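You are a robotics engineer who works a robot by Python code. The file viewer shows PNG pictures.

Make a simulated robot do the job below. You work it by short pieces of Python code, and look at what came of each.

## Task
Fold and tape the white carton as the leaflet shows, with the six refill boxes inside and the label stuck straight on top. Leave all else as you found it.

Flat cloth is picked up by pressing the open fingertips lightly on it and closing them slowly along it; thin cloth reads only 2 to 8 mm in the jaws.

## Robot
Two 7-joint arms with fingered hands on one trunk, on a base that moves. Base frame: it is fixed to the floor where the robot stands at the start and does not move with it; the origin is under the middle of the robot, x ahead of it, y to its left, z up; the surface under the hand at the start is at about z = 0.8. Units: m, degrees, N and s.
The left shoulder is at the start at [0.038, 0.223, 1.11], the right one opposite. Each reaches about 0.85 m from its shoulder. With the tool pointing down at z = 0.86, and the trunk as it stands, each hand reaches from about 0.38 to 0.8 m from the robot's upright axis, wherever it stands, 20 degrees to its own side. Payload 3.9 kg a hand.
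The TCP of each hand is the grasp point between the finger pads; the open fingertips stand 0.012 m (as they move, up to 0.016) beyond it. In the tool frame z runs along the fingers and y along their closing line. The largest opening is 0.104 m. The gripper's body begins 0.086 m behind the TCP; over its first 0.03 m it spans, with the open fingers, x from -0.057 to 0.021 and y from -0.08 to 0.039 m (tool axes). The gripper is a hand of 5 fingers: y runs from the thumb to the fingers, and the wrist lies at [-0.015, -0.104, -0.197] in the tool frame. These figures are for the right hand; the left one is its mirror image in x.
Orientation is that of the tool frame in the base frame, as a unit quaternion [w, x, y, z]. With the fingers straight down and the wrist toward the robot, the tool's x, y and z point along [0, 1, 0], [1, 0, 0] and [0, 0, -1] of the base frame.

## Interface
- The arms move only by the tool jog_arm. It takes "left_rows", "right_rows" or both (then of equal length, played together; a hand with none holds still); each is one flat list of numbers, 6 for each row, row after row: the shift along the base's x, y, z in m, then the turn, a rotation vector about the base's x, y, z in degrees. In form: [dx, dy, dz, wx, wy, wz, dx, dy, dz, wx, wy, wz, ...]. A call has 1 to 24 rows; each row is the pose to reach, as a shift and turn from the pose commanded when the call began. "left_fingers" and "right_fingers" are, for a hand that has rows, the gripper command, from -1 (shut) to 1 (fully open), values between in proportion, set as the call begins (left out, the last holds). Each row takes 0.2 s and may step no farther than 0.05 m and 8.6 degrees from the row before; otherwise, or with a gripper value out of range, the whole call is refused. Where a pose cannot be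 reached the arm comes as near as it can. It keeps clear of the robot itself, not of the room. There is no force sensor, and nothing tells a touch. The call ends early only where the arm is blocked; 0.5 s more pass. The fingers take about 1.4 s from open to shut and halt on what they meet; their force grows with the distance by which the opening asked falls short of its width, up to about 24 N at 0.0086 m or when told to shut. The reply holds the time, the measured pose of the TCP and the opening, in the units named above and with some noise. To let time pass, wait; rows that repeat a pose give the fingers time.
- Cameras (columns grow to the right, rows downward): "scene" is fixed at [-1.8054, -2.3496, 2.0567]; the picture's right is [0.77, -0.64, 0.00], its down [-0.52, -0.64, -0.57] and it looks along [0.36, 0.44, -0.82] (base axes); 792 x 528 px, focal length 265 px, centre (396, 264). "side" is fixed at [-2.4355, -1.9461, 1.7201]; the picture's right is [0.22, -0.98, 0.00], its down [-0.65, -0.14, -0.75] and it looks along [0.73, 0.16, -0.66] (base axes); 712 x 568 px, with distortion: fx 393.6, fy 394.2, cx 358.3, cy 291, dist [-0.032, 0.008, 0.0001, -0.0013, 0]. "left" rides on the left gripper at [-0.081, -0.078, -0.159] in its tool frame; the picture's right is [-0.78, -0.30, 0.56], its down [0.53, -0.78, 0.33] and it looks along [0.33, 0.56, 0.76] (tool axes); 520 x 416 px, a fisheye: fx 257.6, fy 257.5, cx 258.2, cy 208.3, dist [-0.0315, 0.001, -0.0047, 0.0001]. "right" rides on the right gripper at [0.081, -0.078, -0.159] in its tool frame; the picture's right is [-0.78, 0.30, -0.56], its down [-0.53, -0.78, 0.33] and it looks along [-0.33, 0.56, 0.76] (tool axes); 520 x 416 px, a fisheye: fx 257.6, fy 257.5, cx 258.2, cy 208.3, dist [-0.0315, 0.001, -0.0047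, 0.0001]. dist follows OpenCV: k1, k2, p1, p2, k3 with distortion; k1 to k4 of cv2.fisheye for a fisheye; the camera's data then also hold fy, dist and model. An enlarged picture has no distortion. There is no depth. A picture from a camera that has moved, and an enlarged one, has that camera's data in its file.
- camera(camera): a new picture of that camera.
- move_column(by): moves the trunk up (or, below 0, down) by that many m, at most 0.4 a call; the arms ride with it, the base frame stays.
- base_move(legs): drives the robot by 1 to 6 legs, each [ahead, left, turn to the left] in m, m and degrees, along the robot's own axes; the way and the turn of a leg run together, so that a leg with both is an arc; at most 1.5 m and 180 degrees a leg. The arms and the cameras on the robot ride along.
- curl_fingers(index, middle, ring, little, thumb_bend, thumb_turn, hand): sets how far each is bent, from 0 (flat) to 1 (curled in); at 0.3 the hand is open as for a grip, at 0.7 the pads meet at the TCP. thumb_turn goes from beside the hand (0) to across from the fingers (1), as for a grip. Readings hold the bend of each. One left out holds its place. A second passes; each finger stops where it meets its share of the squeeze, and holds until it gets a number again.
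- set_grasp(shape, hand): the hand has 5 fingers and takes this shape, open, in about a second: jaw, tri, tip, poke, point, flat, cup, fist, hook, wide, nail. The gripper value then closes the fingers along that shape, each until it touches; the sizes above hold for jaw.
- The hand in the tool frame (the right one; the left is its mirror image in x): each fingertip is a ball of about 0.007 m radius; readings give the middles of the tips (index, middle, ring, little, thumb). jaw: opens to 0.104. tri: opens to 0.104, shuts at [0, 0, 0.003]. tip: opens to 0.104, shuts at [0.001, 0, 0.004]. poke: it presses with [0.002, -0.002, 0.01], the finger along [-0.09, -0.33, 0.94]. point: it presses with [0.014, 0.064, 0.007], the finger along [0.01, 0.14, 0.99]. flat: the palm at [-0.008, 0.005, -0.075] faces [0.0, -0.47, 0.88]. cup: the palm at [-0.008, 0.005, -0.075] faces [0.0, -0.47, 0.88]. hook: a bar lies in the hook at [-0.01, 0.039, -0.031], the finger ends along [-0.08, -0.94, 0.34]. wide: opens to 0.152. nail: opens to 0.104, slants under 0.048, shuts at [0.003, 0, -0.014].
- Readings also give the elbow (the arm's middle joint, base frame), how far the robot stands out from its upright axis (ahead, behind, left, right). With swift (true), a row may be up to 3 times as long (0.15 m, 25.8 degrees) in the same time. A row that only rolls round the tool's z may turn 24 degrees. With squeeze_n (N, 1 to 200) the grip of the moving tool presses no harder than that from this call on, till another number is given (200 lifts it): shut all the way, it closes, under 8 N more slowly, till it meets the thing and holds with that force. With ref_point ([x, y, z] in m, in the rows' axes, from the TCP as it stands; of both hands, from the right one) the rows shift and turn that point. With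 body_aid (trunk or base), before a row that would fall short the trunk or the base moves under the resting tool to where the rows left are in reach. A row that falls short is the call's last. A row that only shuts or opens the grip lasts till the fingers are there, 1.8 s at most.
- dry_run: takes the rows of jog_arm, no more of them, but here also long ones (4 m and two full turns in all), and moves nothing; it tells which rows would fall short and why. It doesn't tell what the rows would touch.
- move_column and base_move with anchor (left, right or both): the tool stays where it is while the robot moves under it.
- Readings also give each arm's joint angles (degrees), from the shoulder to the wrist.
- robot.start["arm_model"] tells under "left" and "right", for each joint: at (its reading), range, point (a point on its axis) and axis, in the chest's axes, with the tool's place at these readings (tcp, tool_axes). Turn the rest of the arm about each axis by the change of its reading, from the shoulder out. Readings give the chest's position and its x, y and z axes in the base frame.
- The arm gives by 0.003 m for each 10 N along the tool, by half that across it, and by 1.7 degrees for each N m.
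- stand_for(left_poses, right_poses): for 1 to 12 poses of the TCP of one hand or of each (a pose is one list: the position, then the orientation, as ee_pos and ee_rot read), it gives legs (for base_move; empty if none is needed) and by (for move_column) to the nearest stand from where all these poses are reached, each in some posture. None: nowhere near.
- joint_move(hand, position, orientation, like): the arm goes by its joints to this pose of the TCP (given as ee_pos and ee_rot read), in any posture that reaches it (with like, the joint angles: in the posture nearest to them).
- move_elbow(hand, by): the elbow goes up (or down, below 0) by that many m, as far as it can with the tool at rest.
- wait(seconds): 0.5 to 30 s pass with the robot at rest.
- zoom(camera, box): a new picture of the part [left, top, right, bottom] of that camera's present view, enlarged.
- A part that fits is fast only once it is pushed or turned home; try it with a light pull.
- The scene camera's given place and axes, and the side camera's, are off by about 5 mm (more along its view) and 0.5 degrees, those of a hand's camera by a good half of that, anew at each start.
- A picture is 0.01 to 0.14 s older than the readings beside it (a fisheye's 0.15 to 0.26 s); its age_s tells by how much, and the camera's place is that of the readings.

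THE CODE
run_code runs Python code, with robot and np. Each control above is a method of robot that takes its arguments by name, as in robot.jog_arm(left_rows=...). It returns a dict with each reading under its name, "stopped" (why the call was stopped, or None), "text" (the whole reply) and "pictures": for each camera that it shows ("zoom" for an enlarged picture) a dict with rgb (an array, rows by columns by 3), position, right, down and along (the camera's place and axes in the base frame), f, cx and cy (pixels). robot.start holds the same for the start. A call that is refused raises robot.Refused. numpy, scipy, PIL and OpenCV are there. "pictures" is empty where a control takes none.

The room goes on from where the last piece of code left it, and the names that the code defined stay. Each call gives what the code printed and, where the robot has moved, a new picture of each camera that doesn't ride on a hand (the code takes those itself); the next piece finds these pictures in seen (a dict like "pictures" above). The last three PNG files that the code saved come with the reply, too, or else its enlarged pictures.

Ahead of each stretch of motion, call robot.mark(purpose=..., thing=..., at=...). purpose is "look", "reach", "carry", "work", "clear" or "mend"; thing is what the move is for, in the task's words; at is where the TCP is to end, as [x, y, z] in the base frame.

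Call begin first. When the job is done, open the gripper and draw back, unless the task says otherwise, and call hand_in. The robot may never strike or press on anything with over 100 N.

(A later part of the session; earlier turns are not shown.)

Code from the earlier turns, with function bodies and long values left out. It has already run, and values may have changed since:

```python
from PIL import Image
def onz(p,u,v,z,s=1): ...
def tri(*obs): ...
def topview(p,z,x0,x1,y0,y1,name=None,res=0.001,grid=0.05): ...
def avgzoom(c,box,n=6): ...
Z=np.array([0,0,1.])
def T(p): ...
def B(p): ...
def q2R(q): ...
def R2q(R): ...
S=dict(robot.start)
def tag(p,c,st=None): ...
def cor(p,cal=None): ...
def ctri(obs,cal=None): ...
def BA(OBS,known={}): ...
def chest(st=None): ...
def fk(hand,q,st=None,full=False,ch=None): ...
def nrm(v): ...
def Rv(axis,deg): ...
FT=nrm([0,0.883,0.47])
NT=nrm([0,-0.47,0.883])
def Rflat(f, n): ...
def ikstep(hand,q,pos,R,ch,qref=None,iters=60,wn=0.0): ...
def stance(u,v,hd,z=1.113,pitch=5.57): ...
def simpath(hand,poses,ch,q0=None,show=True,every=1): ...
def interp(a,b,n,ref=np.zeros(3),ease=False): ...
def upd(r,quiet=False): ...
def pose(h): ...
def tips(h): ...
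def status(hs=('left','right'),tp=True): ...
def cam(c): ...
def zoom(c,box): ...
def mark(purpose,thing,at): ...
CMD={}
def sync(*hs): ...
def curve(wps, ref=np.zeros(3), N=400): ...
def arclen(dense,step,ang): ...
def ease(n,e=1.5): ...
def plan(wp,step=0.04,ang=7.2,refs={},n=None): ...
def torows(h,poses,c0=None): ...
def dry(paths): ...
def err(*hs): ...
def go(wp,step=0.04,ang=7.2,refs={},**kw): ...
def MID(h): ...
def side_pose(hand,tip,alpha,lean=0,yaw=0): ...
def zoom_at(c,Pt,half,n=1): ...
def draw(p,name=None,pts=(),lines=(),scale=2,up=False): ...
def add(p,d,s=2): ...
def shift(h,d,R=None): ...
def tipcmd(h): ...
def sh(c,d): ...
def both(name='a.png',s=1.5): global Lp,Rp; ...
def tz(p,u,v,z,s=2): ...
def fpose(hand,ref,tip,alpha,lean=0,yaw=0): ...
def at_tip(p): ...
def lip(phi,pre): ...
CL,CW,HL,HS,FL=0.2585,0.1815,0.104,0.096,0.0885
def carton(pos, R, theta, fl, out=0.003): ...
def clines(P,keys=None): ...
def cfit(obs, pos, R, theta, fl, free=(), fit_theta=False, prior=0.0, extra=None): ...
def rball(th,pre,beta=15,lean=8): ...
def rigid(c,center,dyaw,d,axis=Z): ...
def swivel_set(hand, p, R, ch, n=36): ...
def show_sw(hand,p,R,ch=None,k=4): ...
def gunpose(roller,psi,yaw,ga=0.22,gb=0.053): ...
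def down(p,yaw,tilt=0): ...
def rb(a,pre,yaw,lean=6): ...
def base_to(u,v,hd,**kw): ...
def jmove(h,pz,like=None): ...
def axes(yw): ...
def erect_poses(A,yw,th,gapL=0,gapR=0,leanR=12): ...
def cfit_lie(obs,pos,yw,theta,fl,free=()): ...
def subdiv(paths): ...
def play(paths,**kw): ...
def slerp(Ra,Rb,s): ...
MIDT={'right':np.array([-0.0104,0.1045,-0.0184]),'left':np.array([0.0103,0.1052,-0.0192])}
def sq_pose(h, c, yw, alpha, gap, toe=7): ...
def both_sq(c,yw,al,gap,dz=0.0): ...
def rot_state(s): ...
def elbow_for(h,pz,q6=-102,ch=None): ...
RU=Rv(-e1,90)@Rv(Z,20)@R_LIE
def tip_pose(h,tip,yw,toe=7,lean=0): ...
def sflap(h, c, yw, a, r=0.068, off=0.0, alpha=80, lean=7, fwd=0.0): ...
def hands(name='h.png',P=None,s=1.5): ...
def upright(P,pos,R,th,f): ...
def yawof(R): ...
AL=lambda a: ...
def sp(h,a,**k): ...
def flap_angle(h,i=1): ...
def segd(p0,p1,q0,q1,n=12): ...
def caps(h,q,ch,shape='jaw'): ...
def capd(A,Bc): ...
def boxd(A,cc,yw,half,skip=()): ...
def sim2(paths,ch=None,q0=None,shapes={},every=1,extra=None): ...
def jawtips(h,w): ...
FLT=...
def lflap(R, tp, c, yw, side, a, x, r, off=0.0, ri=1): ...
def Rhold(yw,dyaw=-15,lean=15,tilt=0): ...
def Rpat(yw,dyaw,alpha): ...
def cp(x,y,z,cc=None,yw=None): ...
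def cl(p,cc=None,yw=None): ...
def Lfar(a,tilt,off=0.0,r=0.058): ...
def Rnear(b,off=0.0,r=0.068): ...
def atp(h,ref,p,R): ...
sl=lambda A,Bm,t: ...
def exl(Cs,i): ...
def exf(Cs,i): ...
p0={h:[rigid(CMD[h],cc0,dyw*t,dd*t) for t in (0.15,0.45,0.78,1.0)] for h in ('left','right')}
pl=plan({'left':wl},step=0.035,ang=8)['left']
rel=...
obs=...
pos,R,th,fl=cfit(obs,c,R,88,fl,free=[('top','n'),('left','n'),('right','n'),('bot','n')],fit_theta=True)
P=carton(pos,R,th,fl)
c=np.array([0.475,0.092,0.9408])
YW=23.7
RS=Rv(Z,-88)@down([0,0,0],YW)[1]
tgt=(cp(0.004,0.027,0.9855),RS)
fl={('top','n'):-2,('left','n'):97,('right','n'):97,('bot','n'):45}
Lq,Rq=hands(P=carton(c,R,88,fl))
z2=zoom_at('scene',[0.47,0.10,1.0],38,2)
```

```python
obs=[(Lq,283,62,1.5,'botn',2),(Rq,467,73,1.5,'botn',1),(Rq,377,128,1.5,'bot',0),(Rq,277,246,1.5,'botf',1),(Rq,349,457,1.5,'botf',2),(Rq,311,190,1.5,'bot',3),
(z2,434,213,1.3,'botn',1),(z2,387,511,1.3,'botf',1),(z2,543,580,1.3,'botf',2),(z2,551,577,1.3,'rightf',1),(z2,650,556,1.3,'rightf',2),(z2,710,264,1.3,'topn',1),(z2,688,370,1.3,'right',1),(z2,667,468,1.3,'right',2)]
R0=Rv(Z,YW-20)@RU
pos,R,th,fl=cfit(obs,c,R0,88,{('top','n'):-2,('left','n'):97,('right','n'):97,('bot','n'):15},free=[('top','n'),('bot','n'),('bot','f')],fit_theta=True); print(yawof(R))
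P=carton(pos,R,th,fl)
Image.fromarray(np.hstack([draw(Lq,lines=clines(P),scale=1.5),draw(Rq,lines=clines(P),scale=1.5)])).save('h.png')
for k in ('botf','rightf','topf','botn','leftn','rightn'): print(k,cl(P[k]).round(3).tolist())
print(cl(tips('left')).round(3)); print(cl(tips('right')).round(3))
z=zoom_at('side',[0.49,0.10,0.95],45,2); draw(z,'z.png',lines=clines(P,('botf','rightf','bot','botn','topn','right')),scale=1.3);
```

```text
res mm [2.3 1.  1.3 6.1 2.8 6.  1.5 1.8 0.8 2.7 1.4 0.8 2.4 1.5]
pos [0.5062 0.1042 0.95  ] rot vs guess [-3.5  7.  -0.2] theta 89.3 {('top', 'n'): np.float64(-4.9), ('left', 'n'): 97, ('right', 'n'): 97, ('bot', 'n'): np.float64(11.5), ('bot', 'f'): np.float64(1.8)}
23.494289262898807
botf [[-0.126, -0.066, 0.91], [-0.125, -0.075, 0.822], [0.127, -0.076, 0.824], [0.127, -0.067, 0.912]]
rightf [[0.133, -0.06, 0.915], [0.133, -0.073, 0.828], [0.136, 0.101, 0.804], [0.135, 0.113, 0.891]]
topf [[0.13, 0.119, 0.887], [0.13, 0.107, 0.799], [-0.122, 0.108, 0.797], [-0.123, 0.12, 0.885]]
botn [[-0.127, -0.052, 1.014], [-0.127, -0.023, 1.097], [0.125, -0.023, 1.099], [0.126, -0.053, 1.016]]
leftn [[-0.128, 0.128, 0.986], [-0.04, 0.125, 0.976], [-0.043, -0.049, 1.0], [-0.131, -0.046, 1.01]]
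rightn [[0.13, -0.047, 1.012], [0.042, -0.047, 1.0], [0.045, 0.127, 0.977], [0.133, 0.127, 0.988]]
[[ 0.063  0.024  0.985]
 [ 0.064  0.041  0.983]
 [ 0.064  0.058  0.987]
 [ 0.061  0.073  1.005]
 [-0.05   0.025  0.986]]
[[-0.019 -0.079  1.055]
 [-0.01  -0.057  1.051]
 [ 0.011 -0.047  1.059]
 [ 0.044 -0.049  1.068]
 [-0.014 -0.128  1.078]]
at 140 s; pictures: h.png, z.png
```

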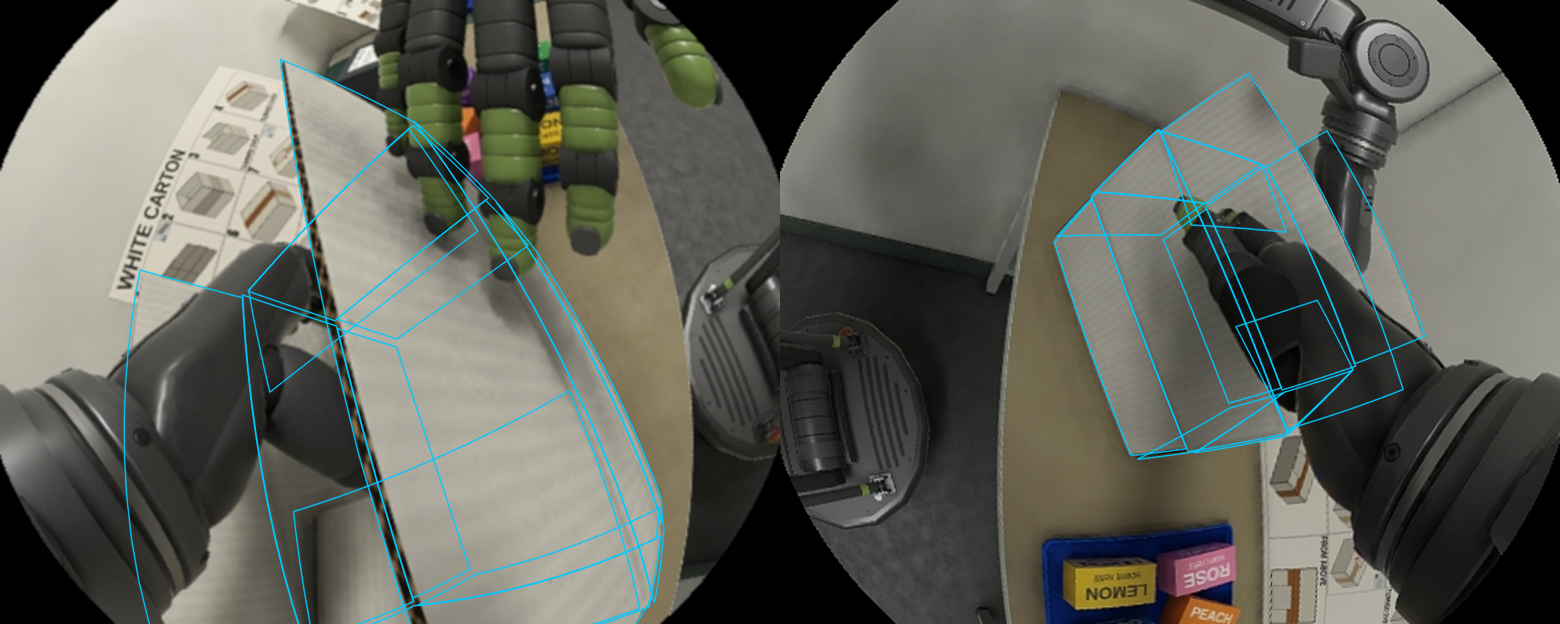

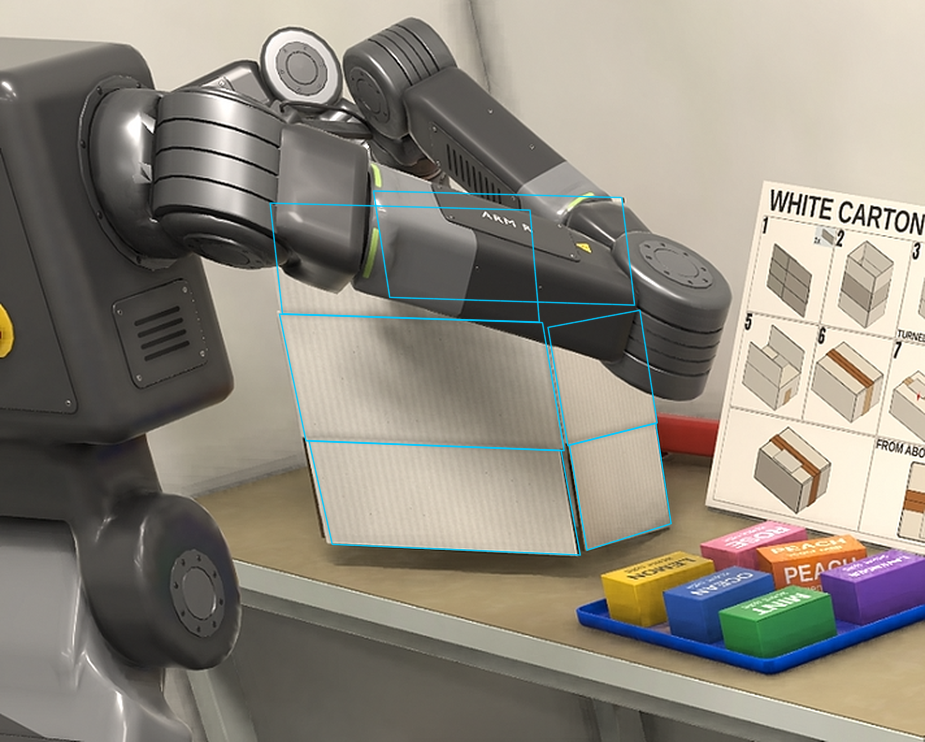

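```python
c=cp(0.002,0.014,0.9408); YW=23.5; e1,e2=axes(YW)
def Redge(dy=70,al=3,rho=12): return Rv(e1,rho)@Rpat(YW,dy,al)
RE=Redge(); print('palm normal',(RE@NT)@np.array([e1,e2,Z]).T)
EREF=FLT['right'][2]-0.025*np.array(FT)+0.008*np.array(NT)
print((((FLT['right']-EREF)@RE.T)@np.array([e1,e2,Z]).T).round(3))
def edge(b,x,bias=0.0,side=-1,back=0.0):
    o=side*e2; hinge=c+o*(CW/2+0.0015)+Z*HL/2; ar=np.radians(b); dv=Z*np.cos(ar)-o*np.sin(ar); nf=o*np.cos(ar)+Z*np.sin(ar)
    return hinge+x*e1+dv*(FL-back)+nf*0.0015-Z*bias
XE=0.03
cur=CMD['right']; m0=cur[0]+cur[1]@MIDT['right']
wr=[atp('right',MIDT['right'],m0-0.022*e2+0.002*Z,cur[1]),atp('right',MIDT['right'],cp(-0.005,-0.112,1.062),sl(cur[1],RE,0.12)),atp('right',EREF,cp(XE,-0.125,1.088),sl(cur[1],RE,0.7)),atp('right',EREF,edge(8,XE,-0.016),RE)]
pr=plan({'right':wr},step=0.016,ang=7,refs={'right':MIDT['right']})['right']
for p,Rr in pr: print(cl(p+FLT['right']@Rr.T).round(3).tolist())
q1=sim2({'right':pr+[atp('right',EREF,edge(b,XE,0.012),RE) for b in (10,25,40)]},shapes={'right':'flat'},every=2)
```

```text
palm normal [ 0.0492  0.1901 -0.9805]
[[-0.038 -0.034 -0.001]
 [-0.04  -0.011  0.006]
 [-0.024  0.007  0.008]
 [ 0.007  0.018  0.014]]
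[[-0.019, -0.098, 1.05], [-0.01, -0.076, 1.047], [0.012, -0.067, 1.05], [0.043, -0.068, 1.064]]
[[-0.019, -0.112, 1.051], [-0.01, -0.09, 1.049], [0.012, -0.08, 1.051], [0.043, -0.081, 1.066]]
[[-0.015, -0.127, 1.057], [-0.007, -0.105, 1.055], [0.015, -0.095, 1.058], [0.046, -0.095, 1.072]]
[[-0.013, -0.139, 1.068], [-0.006, -0.116, 1.067], [0.015, -0.105, 1.069], [0.046, -0.103, 1.081]]
[[-0.014, -0.146, 1.075], [-0.009, -0.122, 1.075], [0.012, -0.11, 1.077], [0.044, -0.107, 1.088]]
[[-0.014, -0.15, 1.08], [-0.01, -0.127, 1.082], [0.009, -0.113, 1.084], [0.041, -0.108, 1.094]]
[[-0.013, -0.153, 1.085], [-0.011, -0.129, 1.088], [0.007, -0.114, 1.09], [0.039, -0.108, 1.099]]
[[-0.012, -0.149, 1.089], [-0.011, -0.126, 1.094], [0.006, -0.109, 1.096], [0.038, -0.101, 1.103]]
[[-0.01, -0.139, 1.092], [-0.011, -0.116, 1.097], [0.006, -0.099, 1.099], [0.038, -0.09, 1.106]]
[[-0.009, -0.129, 1.093], [-0.011, -0.106, 1.1], [0.006, -0.088, 1.102], [0.038, -0.078, 1.108]]
[[-0.008, -0.119, 1.095], [-0.01, -0.096, 1.102], [0.006, -0.078, 1.104], [0.037, -0.068, 1.11]]
[[-0.008, -0.115, 1.095], [-0.01, -0.092, 1.102], [0.006, -0.074, 1.105], [0.037, -0.064, 1.111]]
0 r [ 57  42 -47 128  65 -86  23] e0.000 el[ 0.33 -0.38  1.09]  | 0.050 palm-fing 
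2 r [ 55  46 -45 134  67 -85  24] e0.000 el[ 0.32 -0.4   1.09]  | 0.072 cam-fing 
4 r [ 47  54 -39 137  70 -71  11] e0.000 el[ 0.29 -0.45  1.09]  | 0.070 cam-fing 
6 r [ 39  59 -36 134  77 -55  -8] e0.000 el[ 0.26 -0.47  1.08]  | 0.068 cam-fing 
8 r [ 37  58 -35 127  88 -49 -27] e0.000 el[ 0.26 -0.47  1.07]  | 0.058 cam-fing 
10 r [ 37  54 -34 119  95 -49 -40] e0.000 el[ 0.27 -0.46  1.06]  | 0.050 cam-fing 
12 r [ 34  52 -35 116  96 -47 -46] e0.000 el[ 0.26 -0.45  1.05]  | 0.056 palm-fing 
14 r [ 37  46 -37 106  97 -50 -53] e0.000 el[ 0.28 -0.42  1.04]  | 0.015 palm-fing
at 140 s; pictures: none, as the robot has not moved
```

```python
mark('mend','near long flap of the white carton',pr[-1][0])
r=play({'right':pr}); status(); err()
fl={('top','n'):-4,('left','n'):97,('right','n'):97,('bot','n'):8}; R0=Rv(Z,YW-20)@RU
Lq,Rq=hands(P=carton(c,R0,88,fl))
z2=zoom_at('scene',[0.47,0.10,1.0],38,2); draw(z2,'z2.png',lines=clines(carton(c,R0,88,fl),('botf','rightf','bot','botn','topn')),scale=1.3);
```

```text
left tcp [0.5009 0.0979 0.9853] q [ 70  10 -56  64  81 -77 -40] elbow [0.191 0.303 1.114] bend [0.31, 0.3, 0.3, 0.31, 0.38, 0.97] w 0.0903
   tips [[0.5211, 0.0422, 0.9837], [0.5369, 0.0488, 0.9808], [0.5519, 0.0555, 0.9853], [0.5644, 0.0649, 1.004], [0.4765, 0.1469, 0.9845]]
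right tcp [ 0.4068 -0.0146  1.0348] q [ 37  53 -34 118  96 -50 -42] elbow [ 0.271 -0.452  1.061] bend [0.0, 0.0, 0.0, 0.0, 0.32, 0.0] w 0.0
   tips [[0.3792, 0.0564, 1.0988], [0.3991, 0.068, 1.105], [0.4224, 0.0594, 1.108], [0.4447, 0.0349, 1.1124], [0.3518, 0.0089, 1.0941]]
t 143.8 robot [-0.026 -0.047] 18.6 chest [-0.05  -0.057  1.216] pitch 0.9 [-0.33, 0.061]
left dev mm [-0.4 -1.3 -0.2] deg [ 0.    0.   -0.17]
right dev mm [-0.5 -0.6  0.1] deg [-0.07  0.13 -0.06]
at 146 s; pictures: scene, side, h.png, z2.png
```

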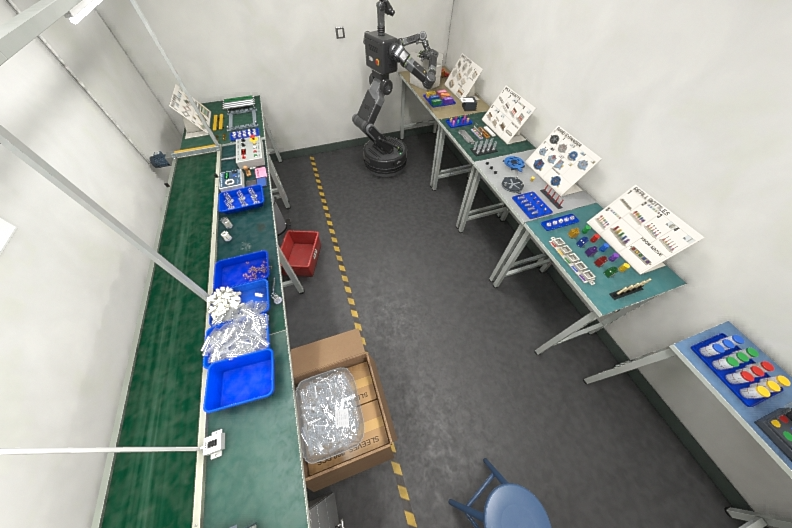

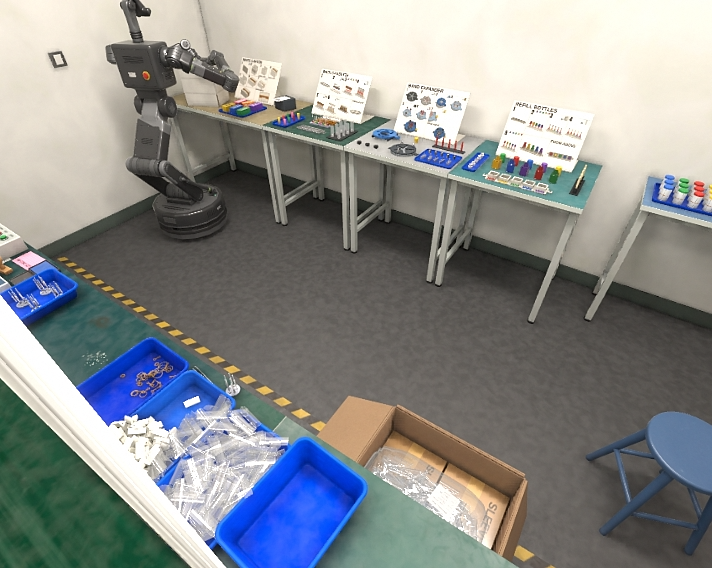

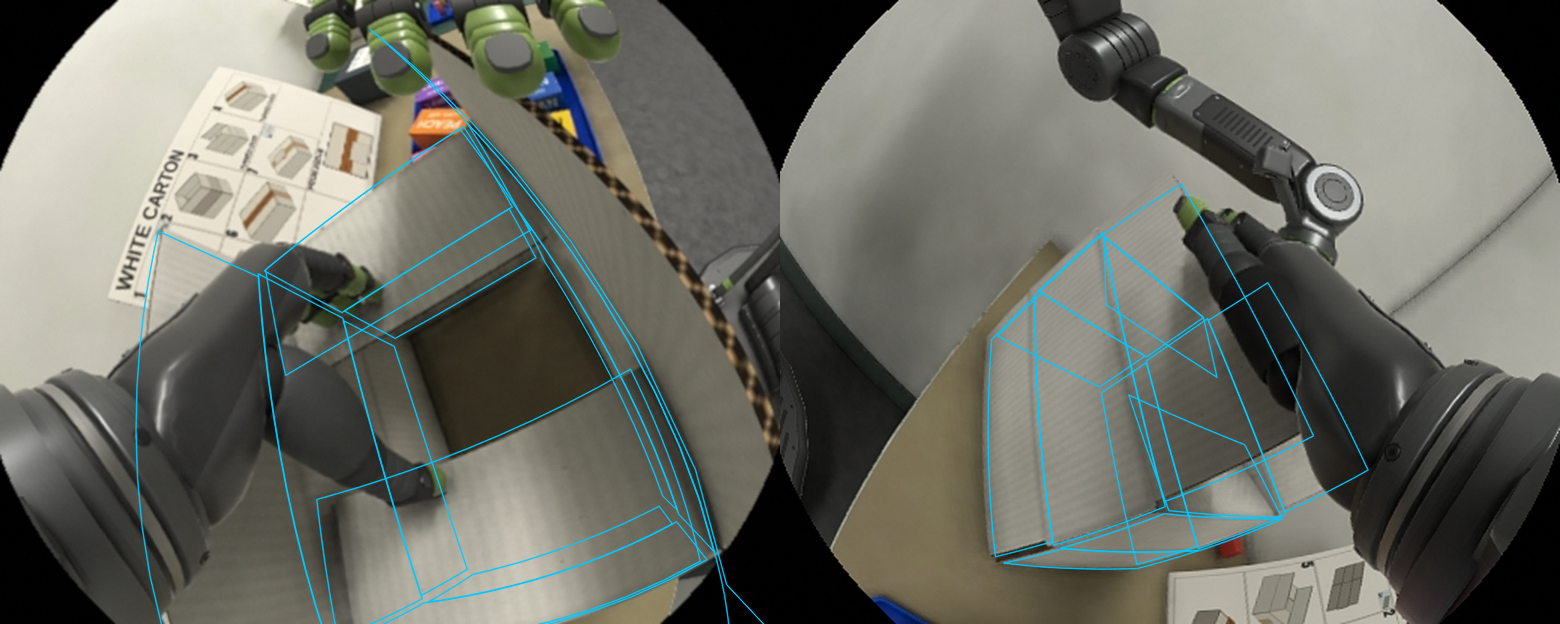

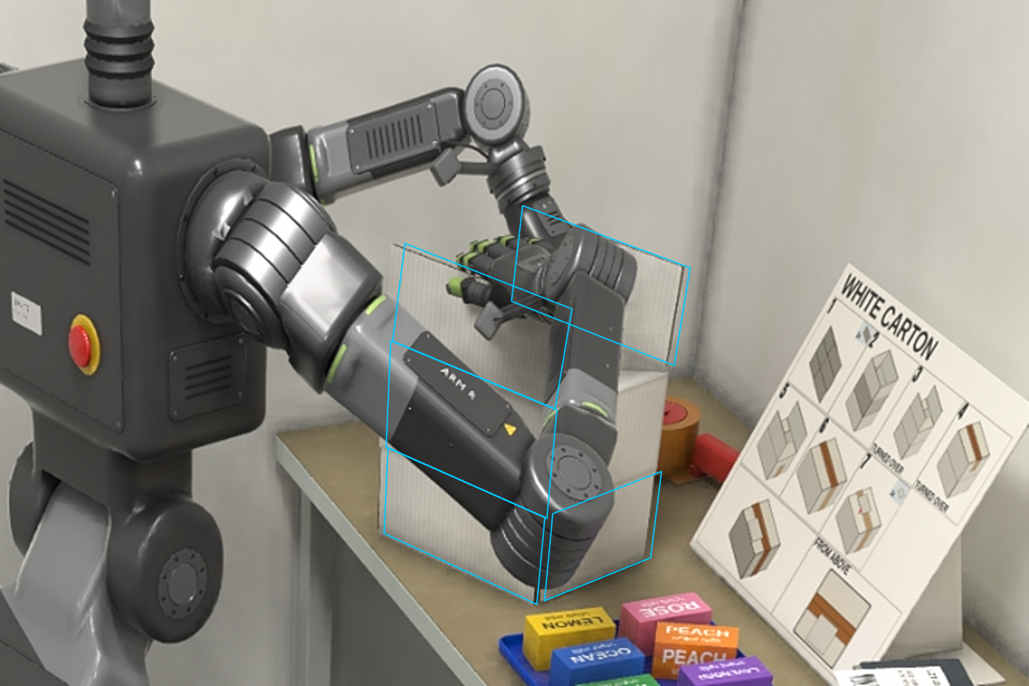

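```python
obs=[(Lq,159,232,1.5,'topn',1),(Lq,637,366,1.5,'leftn',2),(Lq,547,238,1.5,'rightn',1),(Rq,394,176,1.5,'botn',1),(Rq,210,337,1.5,'botf',1),(Rq,213,555,1.5,'botf',2),(Rq,377,502,1.5,'botn',3),
(z2,394,243,1.3,'botn',1),(z2,377,530,1.3,'botf',1),(z2,533,604,1.3,'botf',2),(z2,650,558,1.3,'rightf',2),(z2,685,267,1.3,'topn',1)]
pos,R,th,fl=cfit(obs,c,R0,88,fl,free=[('top','n'),('left','n'),('right','n'),('bot','n')],fit_theta=True); print(yawof(R),cl(pos))
P=carton(pos,R,th,fl)
Image.fromarray(np.hstack([draw(Lq,lines=clines(P),scale=1.5),draw(Rq,lines=clines(P),scale=1.5)])).save('h.png')
print(cl(tips('left'),pos,yawof(R)).round(3)); print(cl(tips('right'),pos,yawof(R)).round(3)); print(cl(P['botn'],pos,yawof(R)).round(3))
```

```text
res mm [1.3 0.9 2.7 1.8 1.7 1.5 1.6 2.4 4.7 0.8 4.5 1.4]
pos [0.4842 0.0965 0.9411] rot vs guess [ 0.4 -0.2  0.3] theta 88.2 {('top', 'n'): np.float64(-4.7), ('left', 'n'): np.float64(96.3), ('right', 'n'): np.float64(107.4), ('bot', 'n'): np.float64(3.4)}
23.796423025502396 [-0.0024 -0.0037  0.9411]
[[ 0.065  0.012  0.984]
 [ 0.065  0.029  0.981]
 [ 0.065  0.045  0.985]
 [ 0.061  0.061  1.004]
 [-0.049  0.013  0.984]]
[[-0.006 -0.112  1.099]
 [-0.008 -0.089  1.105]
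 [ 0.009 -0.072  1.108]
 [ 0.04  -0.061  1.112]
 [ 0.027 -0.157  1.094]]
[[-0.129 -0.094  0.993]
 [-0.128 -0.089  1.082]
 [ 0.124 -0.089  1.08 ]
 [ 0.124 -0.094  0.992]]
at 146 s; pictures: h.png
```

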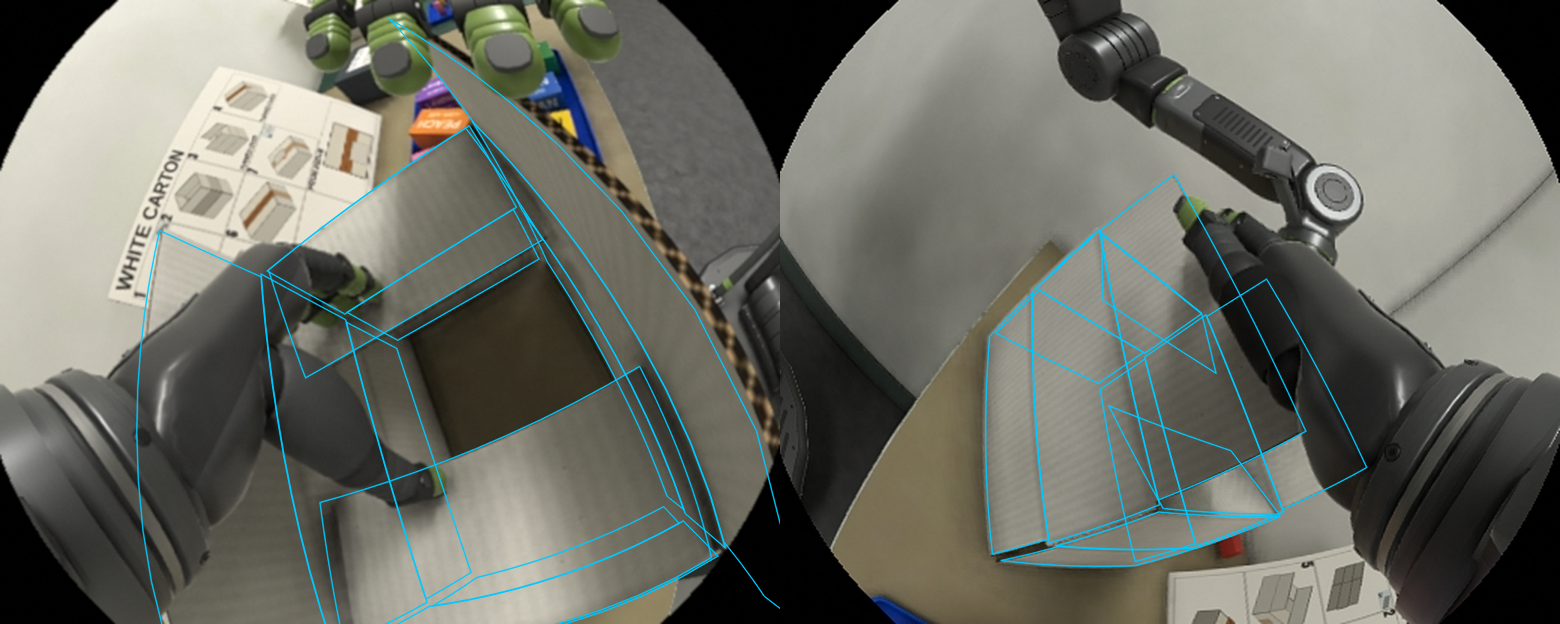

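```python
c=np.array([0.4842,0.0965,0.9408]); YW=23.8; e1,e2=axes(YW); RE=Redge()
seq=[(3.4,-0.008),(3.4,0.001),(4,0.008),(8,0.012),(14,0.013),(20,0.013),(26,0.013),(31,0.012),(34,0.012)]
pr=[atp('right',EREF,edge(b,XE,bi),RE) for b,bi in seq]
lt=(cp(0.0,0.034,0.9865),CMD['left'][1]); pl=[CMD['left']]+interp(CMD['left'],lt,5)+[lt]*3
mark('work','near long flap of the white carton',pr[-1][0])
r=play({'right':pr,'left':pl}); status(); err()
fl={('top','n'):-4,('left','n'):97,('right','n'):97,('bot','n'):34}; R0=Rv(Z,YW-20)@RU
Lq,Rq=hands(P=carton(c,R0,88,fl))
z2=zoom_at('scene',[0.47,0.10,1.0],38,2); draw(z2,'z2.png',lines=clines(carton(c,R0,88,fl),('botf','rightf','bot','botn','topn')),scale=1.3);
```

```text
left tcp [0.5161 0.1101 0.9879] q [ 72   8 -55  58  82 -77 -44] elbow [0.201 0.298 1.119] bend [0.31, 0.3, 0.3, 0.31, 0.35, 0.97] w 0.0941
   tips [[0.5365, 0.0544, 0.9863], [0.5515, 0.0615, 0.984], [0.5673, 0.0679, 0.9879], [0.5798, 0.0772, 1.0066], [0.4913, 0.1638, 0.9876]]
right tcp [0.4355 0.0019 0.9987] q [ 36  47 -35 109  97 -49 -52] elbow [ 0.272 -0.426  1.037] bend [0.0, 0.0, 0.0, 0.0, 0.32, 0.0] w 0.0
   tips [[0.4065, 0.071, 1.0642], [0.4243, 0.0835, 1.0726], [0.4503, 0.0754, 1.0768], [0.4721, 0.0501, 1.0778], [0.3797, 0.0233, 1.058]]
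t 148.5 robot [-0.026 -0.047] 18.6 chest [-0.051 -0.057  1.216] pitch 0.9 [-0.33, 0.061]
left dev mm [ 0.8 -0.1  1.4] deg [ 0.    0.   -0.06]
right dev mm [-2.2  0.6  5.7] deg [ 1.3  -0.35  0.39]
at 151 s; pictures: scene, side, h.png, z2.png
```

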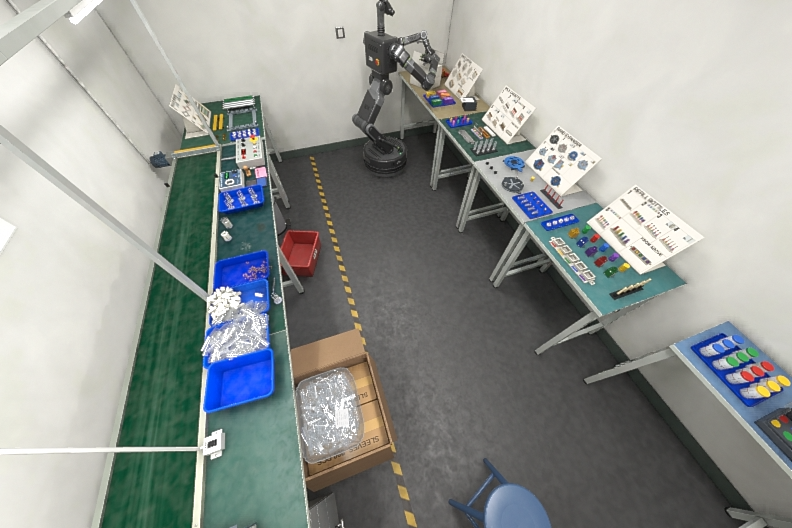

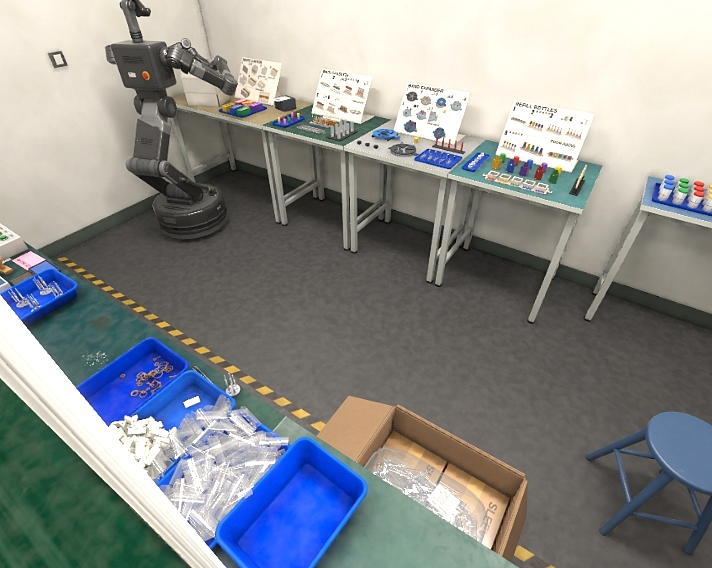

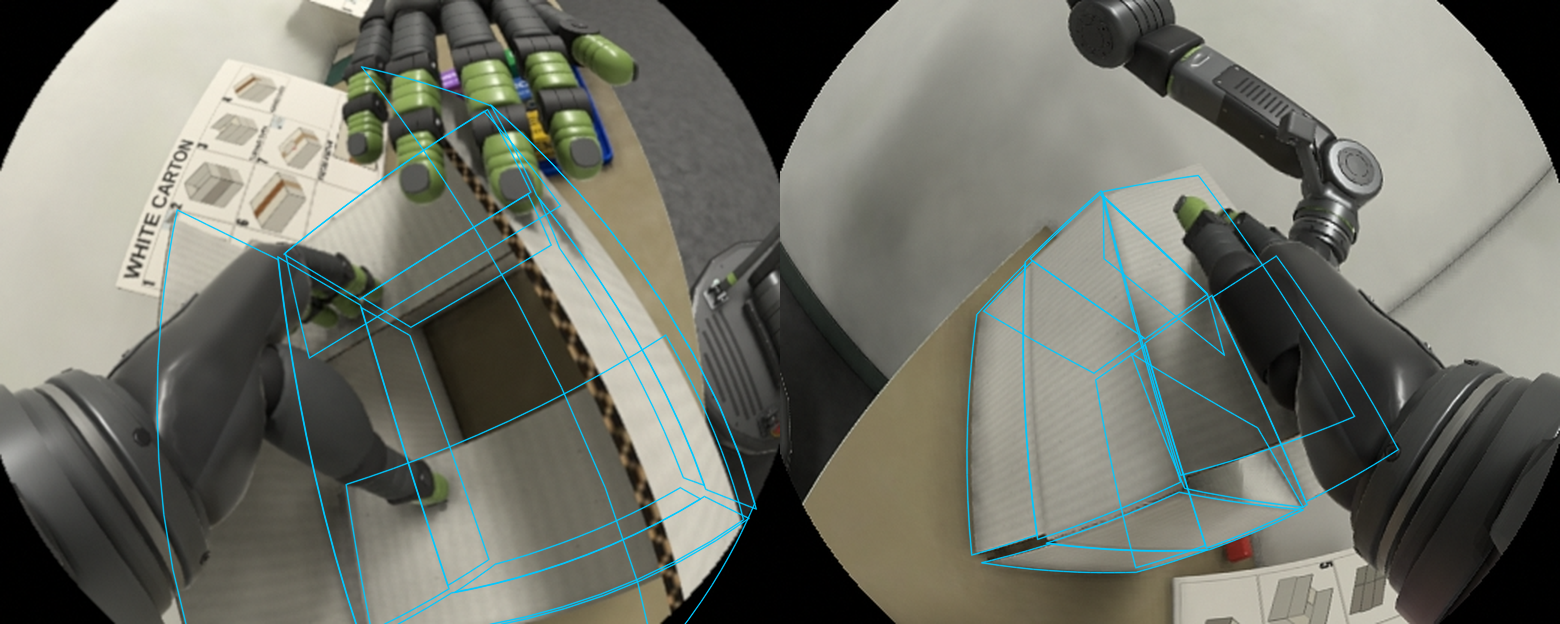

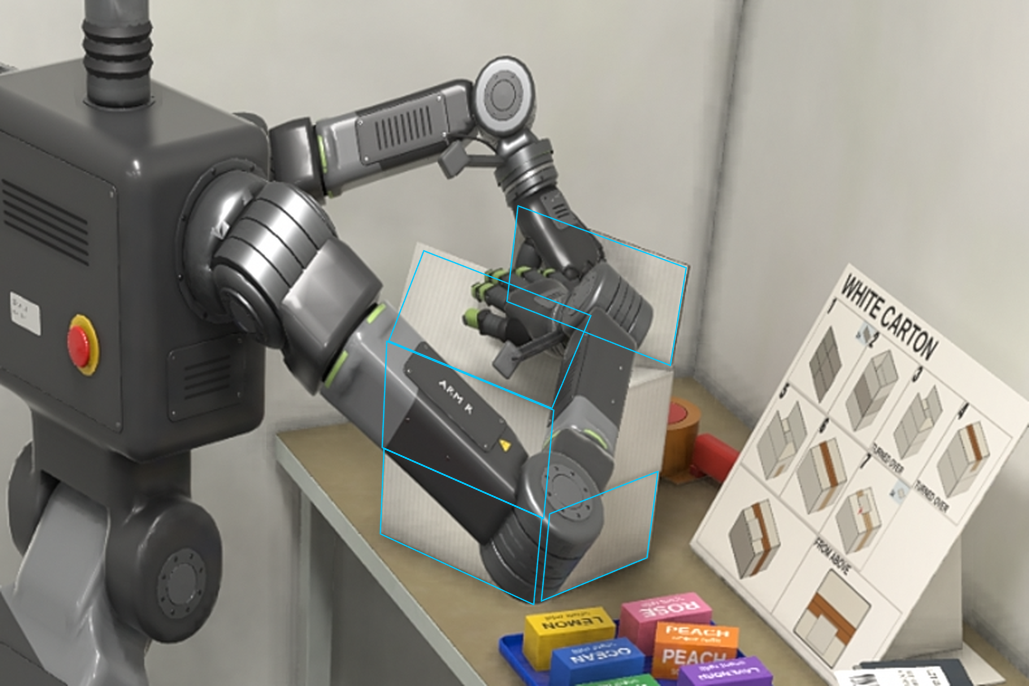

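```python
def flat_spheres(h):
    m=1 if h=='right' else -1; out=[]
    for t,kx,L in zip(FLT[h],(0.008,-0.011,-0.029,-0.046),(0.08,0.088,0.08,0.06)):
        k=t-L*np.array(FT); k[0]=m*kx; out+=list(np.linspace(t,k,18))
    return np.array(out)
FSP={h:flat_spheres(h) for h in ('left','right')}
def drop_on(Rr,sph,ref,x,y,b,side=-1,rad=0.0072,bias=0.0):
    # height at which the spheres (tool frame), with ref at (x,y), first touch the long flap folded by b
    rel=((sph-ref)@Rr.T)@np.array([e1,e2,Z]).T+[x,y,0]; rel=rel[np.abs(rel[:,0])<0.13]
    ar=np.radians(b); s=np.linspace(0,FL,180); fy=side*(CW/2+0.0015-s*np.sin(ar)); fz=c[2]+HL/2+s*np.cos(ar); rr=rad+0.0015
    dy=rel[:,1][:,None]-fy[None]; zz=np.where(np.abs(dy)<rr,fz[None]+np.sqrt(np.maximum(rr*rr-dy*dy,0))-rel[:,2][:,None],-9)
    return cp(x,y,zz.max()-bias)-Rr@ref,Rr
RG=FLT['right'][2]
print('ring now',cl(CMD['right'][0]+CMD['right'][1]@RG).round(4),'model',cl(drop_on(RE,FSP['right'],RG,0.006,-0.034,34)[0]+RE@RG).round(4))
tb=[(39,-0.028,70,3,12,0.011),(45,-0.021,70,3,12,0.010),(51,-0.015,70,4,12,0.009),(56,-0.012,69,5,11,0.008),(62,-0.012,67,8,9,0.007),(68,-0.014,65,11,7,0.007),(74,-0.016,62,14,5,0.007),(80,-0.018,59,17,3,0.006),(85,-0.019,57,20,1,0.006),(89,-0.020,55,22,0,0.006),(91,-0.020,55,22,0,0.006)]
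pr=[drop_on(Redge(dy,al,rho),FSP['right'],RG,0.008+0.001*i,y,b,bias=bi) for i,(b,y,dy,al,rho,bi) in enumerate(tb)]
for p,Rr in pr: print(cl(p+FLT['right']@Rr.T).round(3).tolist())
XL=-0.058; cur=CMD['left']; RH0=Rhold(YW,tilt=0)
wl=[(cp(-0.002,0.036,1.04),cur[1]),(cp(-0.02,0.045,1.098),sl(cur[1],RH0,0.12)),(cp(-0.05,0.07,1.106),sl(cur[1],RH0,0.8)),sh(Lfar(-4,0,0.016),[0,0,0.035])]
pl=plan({'left':wl},step=0.035,ang=8)['left']; print(len(pl))
k=3; PL=[cur]*k+pl; PR=pr+[pr[-1]]*(len(PL)-len(pr))
sim2({'left':PL,'right':PR},shapes={'right':'flat'},every=1);
```

```text
ring now [ 0.0061 -0.0369  1.0633] model [ 0.006  -0.034   1.0756]
[[-0.006, -0.069, 1.05], [-0.008, -0.046, 1.057], [0.008, -0.028, 1.06], [0.039, -0.017, 1.066]]
[[-0.005, -0.062, 1.045], [-0.007, -0.039, 1.052], [0.009, -0.021, 1.055], [0.04, -0.01, 1.061]]
[[-0.004, -0.056, 1.039], [-0.006, -0.033, 1.046], [0.01, -0.015, 1.048], [0.041, -0.004, 1.055]]
[[-0.004, -0.053, 1.034], [-0.005, -0.03, 1.04], [0.011, -0.012, 1.043], [0.042, -0.002, 1.049]]
[[-0.004, -0.053, 1.028], [-0.005, -0.029, 1.034], [0.012, -0.012, 1.036], [0.044, -0.003, 1.043]]
[[-0.005, -0.054, 1.021], [-0.005, -0.031, 1.025], [0.013, -0.014, 1.027], [0.045, -0.006, 1.035]]
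[[-0.006, -0.055, 1.012], [-0.004, -0.032, 1.015], [0.014, -0.016, 1.017], [0.046, -0.009, 1.026]]
[[-0.007, -0.057, 1.006], [-0.004, -0.033, 1.007], [0.015, -0.018, 1.009], [0.047, -0.012, 1.019]]
[[-0.007, -0.057, 1.001], [-0.004, -0.033, 1.001], [0.016, -0.019, 1.002], [0.047, -0.014, 1.013]]
[[-0.007, -0.057, 0.998], [-0.003, -0.034, 0.997], [0.017, -0.02, 0.998], [0.048, -0.015, 1.01]]
[[-0.006, -0.057, 0.996], [-0.002, -0.034, 0.994], [0.018, -0.02, 0.996], [0.049, -0.015, 1.008]]
13
0 l [ 72   8 -55  57  81 -77 -44] e0.000 el[0.2  0.3  1.12] r [ 37  46 -36 106  97 -50 -53] e0.000 el[ 0.28 -0.42  1.03]  | 0.034 palm-fing 
1 l [ 72   8 -55  57  81 -77 -44] e0.000 el[0.2  0.3  1.12] r [ 37  45 -36 104  97 -51 -54] e0.000 el[ 0.28 -0.42  1.03]  | 0.028 palm-fing 
2 l [ 72   8 -55  57  81 -77 -44] e0.000 el[0.2  0.3  1.12] r [ 38  44 -37 103  97 -51 -54] e0.000 el[ 0.28 -0.41  1.03]  | 0.023 palm-fing 
3 l [ 73   8 -55  57  82 -78 -43] e0.000 el[0.2  0.3  1.13] r [ 39  45 -38 103  95 -51 -52] e0.000 el[ 0.28 -0.41  1.03]  | 0.026 palm-fing 
4 l [ 76   8 -54  57  83 -81 -42] e0.000 el[0.21 0.3  1.14] r [ 40  46 -40 105  90 -52 -43] e0.000 el[ 0.28 -0.42  1.04]  | 0.039 fing-fing 
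5 l [ 79   8 -53  57  84 -83 -39] e0.000 el[0.21 0.3  1.16] r [ 42  47 -42 107  86 -53 -35] e0.000 el[ 0.29 -0.42  1.05]  | 0.059 fing-fing 
6 l [ 81  10 -52  58  83 -84 -32] e0.000 el[0.21 0.31 1.18] r [ 43  47 -44 110  80 -55 -26] e0.000 el[ 0.29 -0.42  1.05]  | 0.091 fing-fing 
7 l [ 81  12 -52  62  81 -82 -24] e0.000 el[0.2  0.32 1.17] r [ 45  47 -46 112  76 -58 -18] e0.000 el[ 0.29 -0.42  1.06]  | 0.103 thumb-fing 
8 l [ 80  14 -52  65  79 -80 -15] e0.000 el[0.19 0.33 1.17] r [ 47  46 -47 113  74 -63 -12] e0.000 el[ 0.3  -0.41  1.06]  | 0.110 thumb-fing 
9 l [ 79  16 -52  68  76 -78  -5] e0.000 el[0.19 0.34 1.17] r [ 49  46 -48 113  72 -66  -7] e0.000 el[ 0.31 -0.41  1.06]  | 0.113 thumb-fing 
10 l [ 79  17 -52  71  72 -77   4] e0.000 el[0.18 0.34 1.16] r [ 48  46 -48 113  72 -65  -7] e0.000 el[ 0.3  -0.41  1.06]  | 0.116 thumb-fing 
11 l [ 79  18 -53  73  69 -77  13] e0.000 el[0.18 0.35 1.16] r [ 48  46 -48 113  72 -65  -7] e0.000 el[ 0.3  -0.41  1.06]  | 0.117 thumb-fing 
12 l [ 79  19 -53  75  65 -77  23] e0.000 el[0.18 0.35 1.16] r [ 48  46 -48 113  72 -65  -7] e0.000 el[ 0.3  -0.41  1.06]  | 0.118 thumb-fing 
13 l [ 78  19 -54  76  61 -78  31] e0.000 el[0.18 0.35 1.16] r [ 48  46 -48 113  72 -65  -7] e0.000 el[ 0.3  -0.41  1.06]  | 0.120 thumb-fing 
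14 l [ 78  19 -55  76  58 -77  38] e0.000 el[0.18 0.35 1.16] r [ 48  46 -48 113  72 -65  -7] e0.000 el[ 0.3  -0.41  1.06]  | 0.119 thumb-fing 
15 l [ 77  19 -55  75  56 -78  41] e0.000 el[0.18 0.35 1.15] r [ 48  46 -48 113  72 -65  -7] e0.000 el[ 0.3  -0.41  1.06]  | 0.118 thumb-fing
at 151 s; pictures: none, as the robot has not moved
```

```python
wl[2]=(cp(-0.05,0.073,1.11),wl[2][1]); pl=plan({'left':wl},step=0.035,ang=8)['left']
PL=[cur]*k+pl; PR=pr+[pr[-1]]*(len(PL)-len(pr))
mark('work','near long flap of the white carton',pr[-1][0])
r=play({'left':PL[:6],'right':PR[:6]}); err()
if not r['stopped']: r=play({'left':PL[6:],'right':PR[6:]},left_fingers=0.08)
status(); err()
fl={('top','n'):-4,('left','n'):90,('right','n'):90,('bot','n'):90}
Lq,Rq=hands(P=carton(c,R0,88,fl))
z2=zoom_at('scene',[0.47,0.10,1.0],38,2); draw(z2,'z2.png',lines=clines(carton(c,R0,88,fl),('botf','rightf','bot','botn','topn')),scale=1.3);
```

```text
left dev mm [ 0.5 -0.7 -0.7] deg [ 0.05  0.02 -0.02]
right dev mm [ 0.1 -0.3  1.9] deg [ 0.65 -0.2   0.08]
left tcp [0.5418 0.1848 1.0897] q [ 78  19 -56  76  57 -78  42] elbow [0.178 0.353 1.156] bend [0.49, 0.48, 0.48, 0.49, 0.49, 1.0] w 0.0557
   tips [[0.5772, 0.1828, 1.0867], [0.5747, 0.1998, 1.0825], [0.5731, 0.2169, 1.0817], [0.5727, 0.2334, 1.0912], [0.5067, 0.1783, 1.0866]]
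right tcp [ 0.4229 -0.0138  0.9669] q [ 48  46 -48 114  72 -65  -7] elbow [ 0.306 -0.409  1.064] bend [0.0, 0.0, 0.0, 0.0, 0.32, 0.0] w 0.0
   tips [[0.43, 0.0792, 1.0016], [0.4529, 0.0849, 0.9991], [0.4736, 0.0719, 1.0033], [0.49, 0.0442, 1.0121], [0.3921, 0.0438, 1.0201]]
t 157.0 robot [-0.026 -0.047] 18.6 chest [-0.05  -0.057  1.212] pitch 1.0 [-0.33, 0.061]
left dev mm [ 0.3 -0.3 -0.6] deg [ 0.21  0.05 -0.07]
right dev mm [ 0.2 -0.7  1.7] deg [ 0.65 -0.25  0.04]
at 157 s; pictures: scene, side, h.png, z2.png
```

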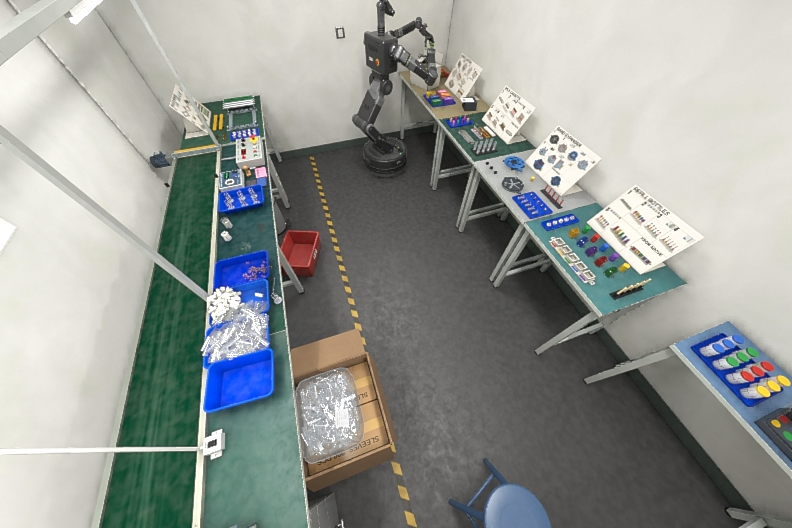

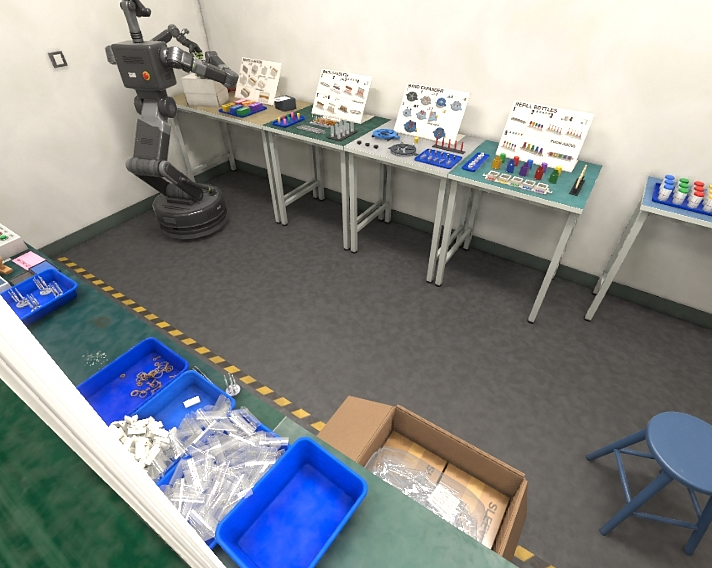

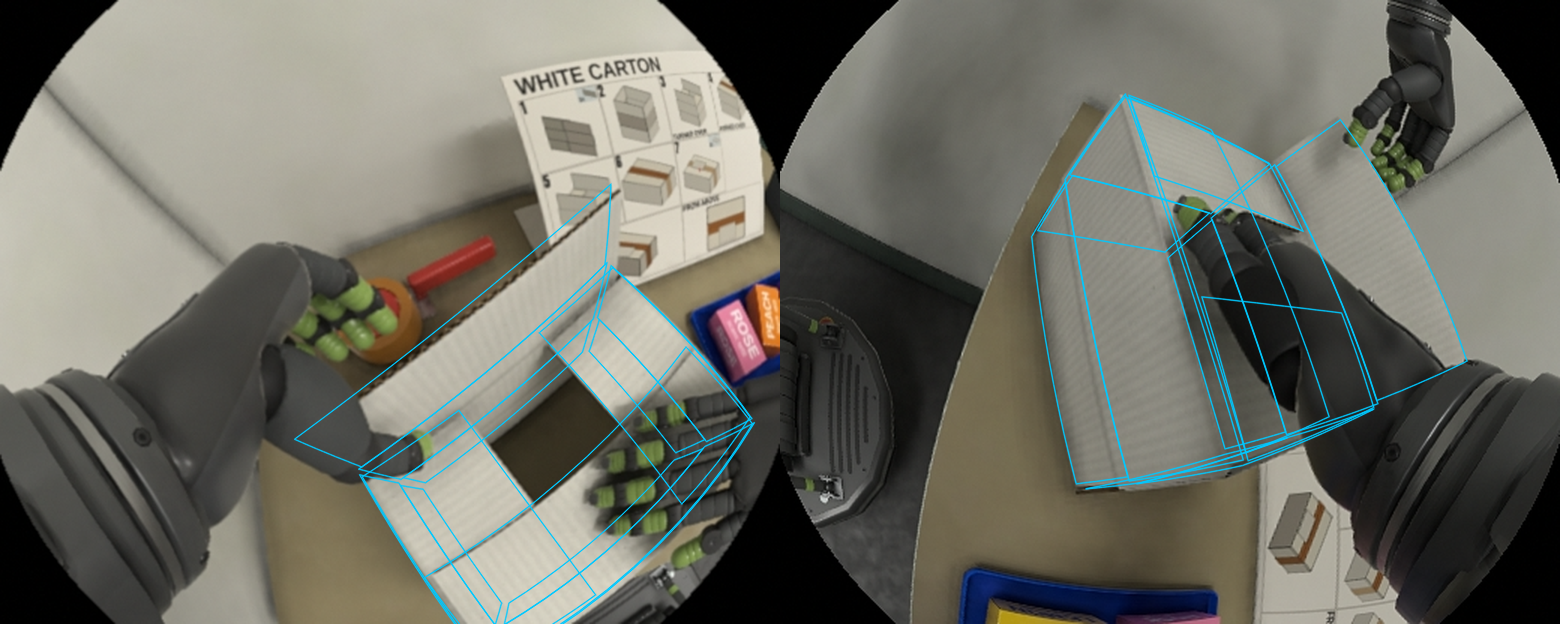

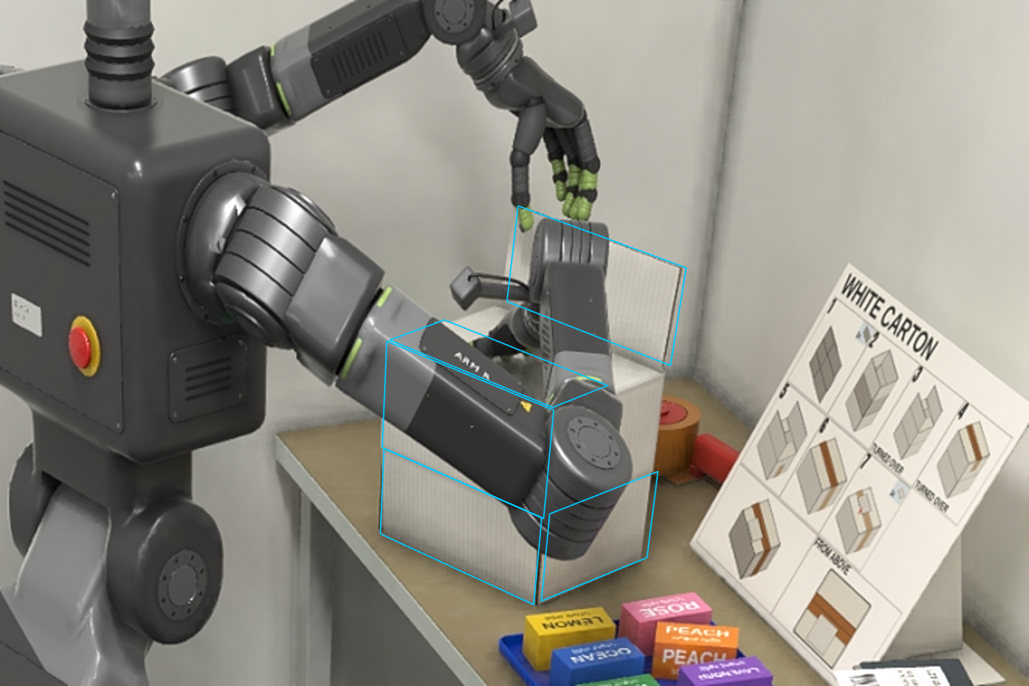

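```python
c=cp(0.001,-0.003,0.9408); JT=np.array(S['left_fingertips'])
rt=shift('right',[0,0,-0.011]); XL=-0.060
PL=[sh(Lfar(0,0,0.014,r=0.07),[0,0,0.012]),Lfar(0,0,0.008,r=0.071),Lfar(2,0,0.0,r=0.071)]+[Lfar(a,t,r=rr) for a,t,rr in ((10,0,0.069),(20,0,0.066),(31,0,0.063),(41,0,0.060),(46,0,0.059))]
PR=interp(CMD['right'],rt,3); PR+=[rt]*(len(PL)-3)
mark('work','far long flap of the white carton',Lfar(90,3.5)[0])
r=play({'left':PL,'right':PR}); status(); err()
fl={('top','n'):46,('left','n'):92,('right','n'):92,('bot','n'):93}
Lq,Rq=hands(P=carton(c,R0,88,fl))
z2=zoom_at('scene',[0.47,0.10,1.0],38,2); draw(z2,'z2.png',lines=clines(carton(c,R0,88,fl),('botf','rightf','bot','botn','topn')),scale=1.3);
```

```text
left tcp [0.4752 0.1577 1.0518] q [ 70  26 -57  97  52 -80  54] elbow [0.143 0.381 1.118] bend [0.48, 0.48, 0.48, 0.49, 0.49, 1.0] w 0.0565
   tips [[0.5111, 0.1563, 1.0486], [0.5105, 0.173, 1.045], [0.5065, 0.1899, 1.0441], [0.5059, 0.2064, 1.0535], [0.4401, 0.1511, 1.0483]]
right tcp [ 0.4228 -0.0112  0.9609] q [ 46  47 -47 114  72 -62  -9] elbow [ 0.299 -0.415  1.06 ] bend [0.0, 0.0, 0.0, 0.0, 0.32, 0.0] w 0.0
   tips [[0.4283, 0.0814, 0.9985], [0.4521, 0.0879, 0.9973], [0.4715, 0.0734, 0.9995], [0.4892, 0.0458, 1.0084], [0.3913, 0.0447, 1.0154]]
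t 159.1 robot [-0.026 -0.047] 18.6 chest [-0.051 -0.058  1.216] pitch 0.8 [-0.33, 0.061]
left dev mm [-0.5  1.   4.7] deg [ 0.1  -0.55  0.08]
right dev mm [0.1 2.  6.7] deg [ 2.3  -0.81  0.25]
at 159 s; pictures: scene, side, h.png, z2.png
```

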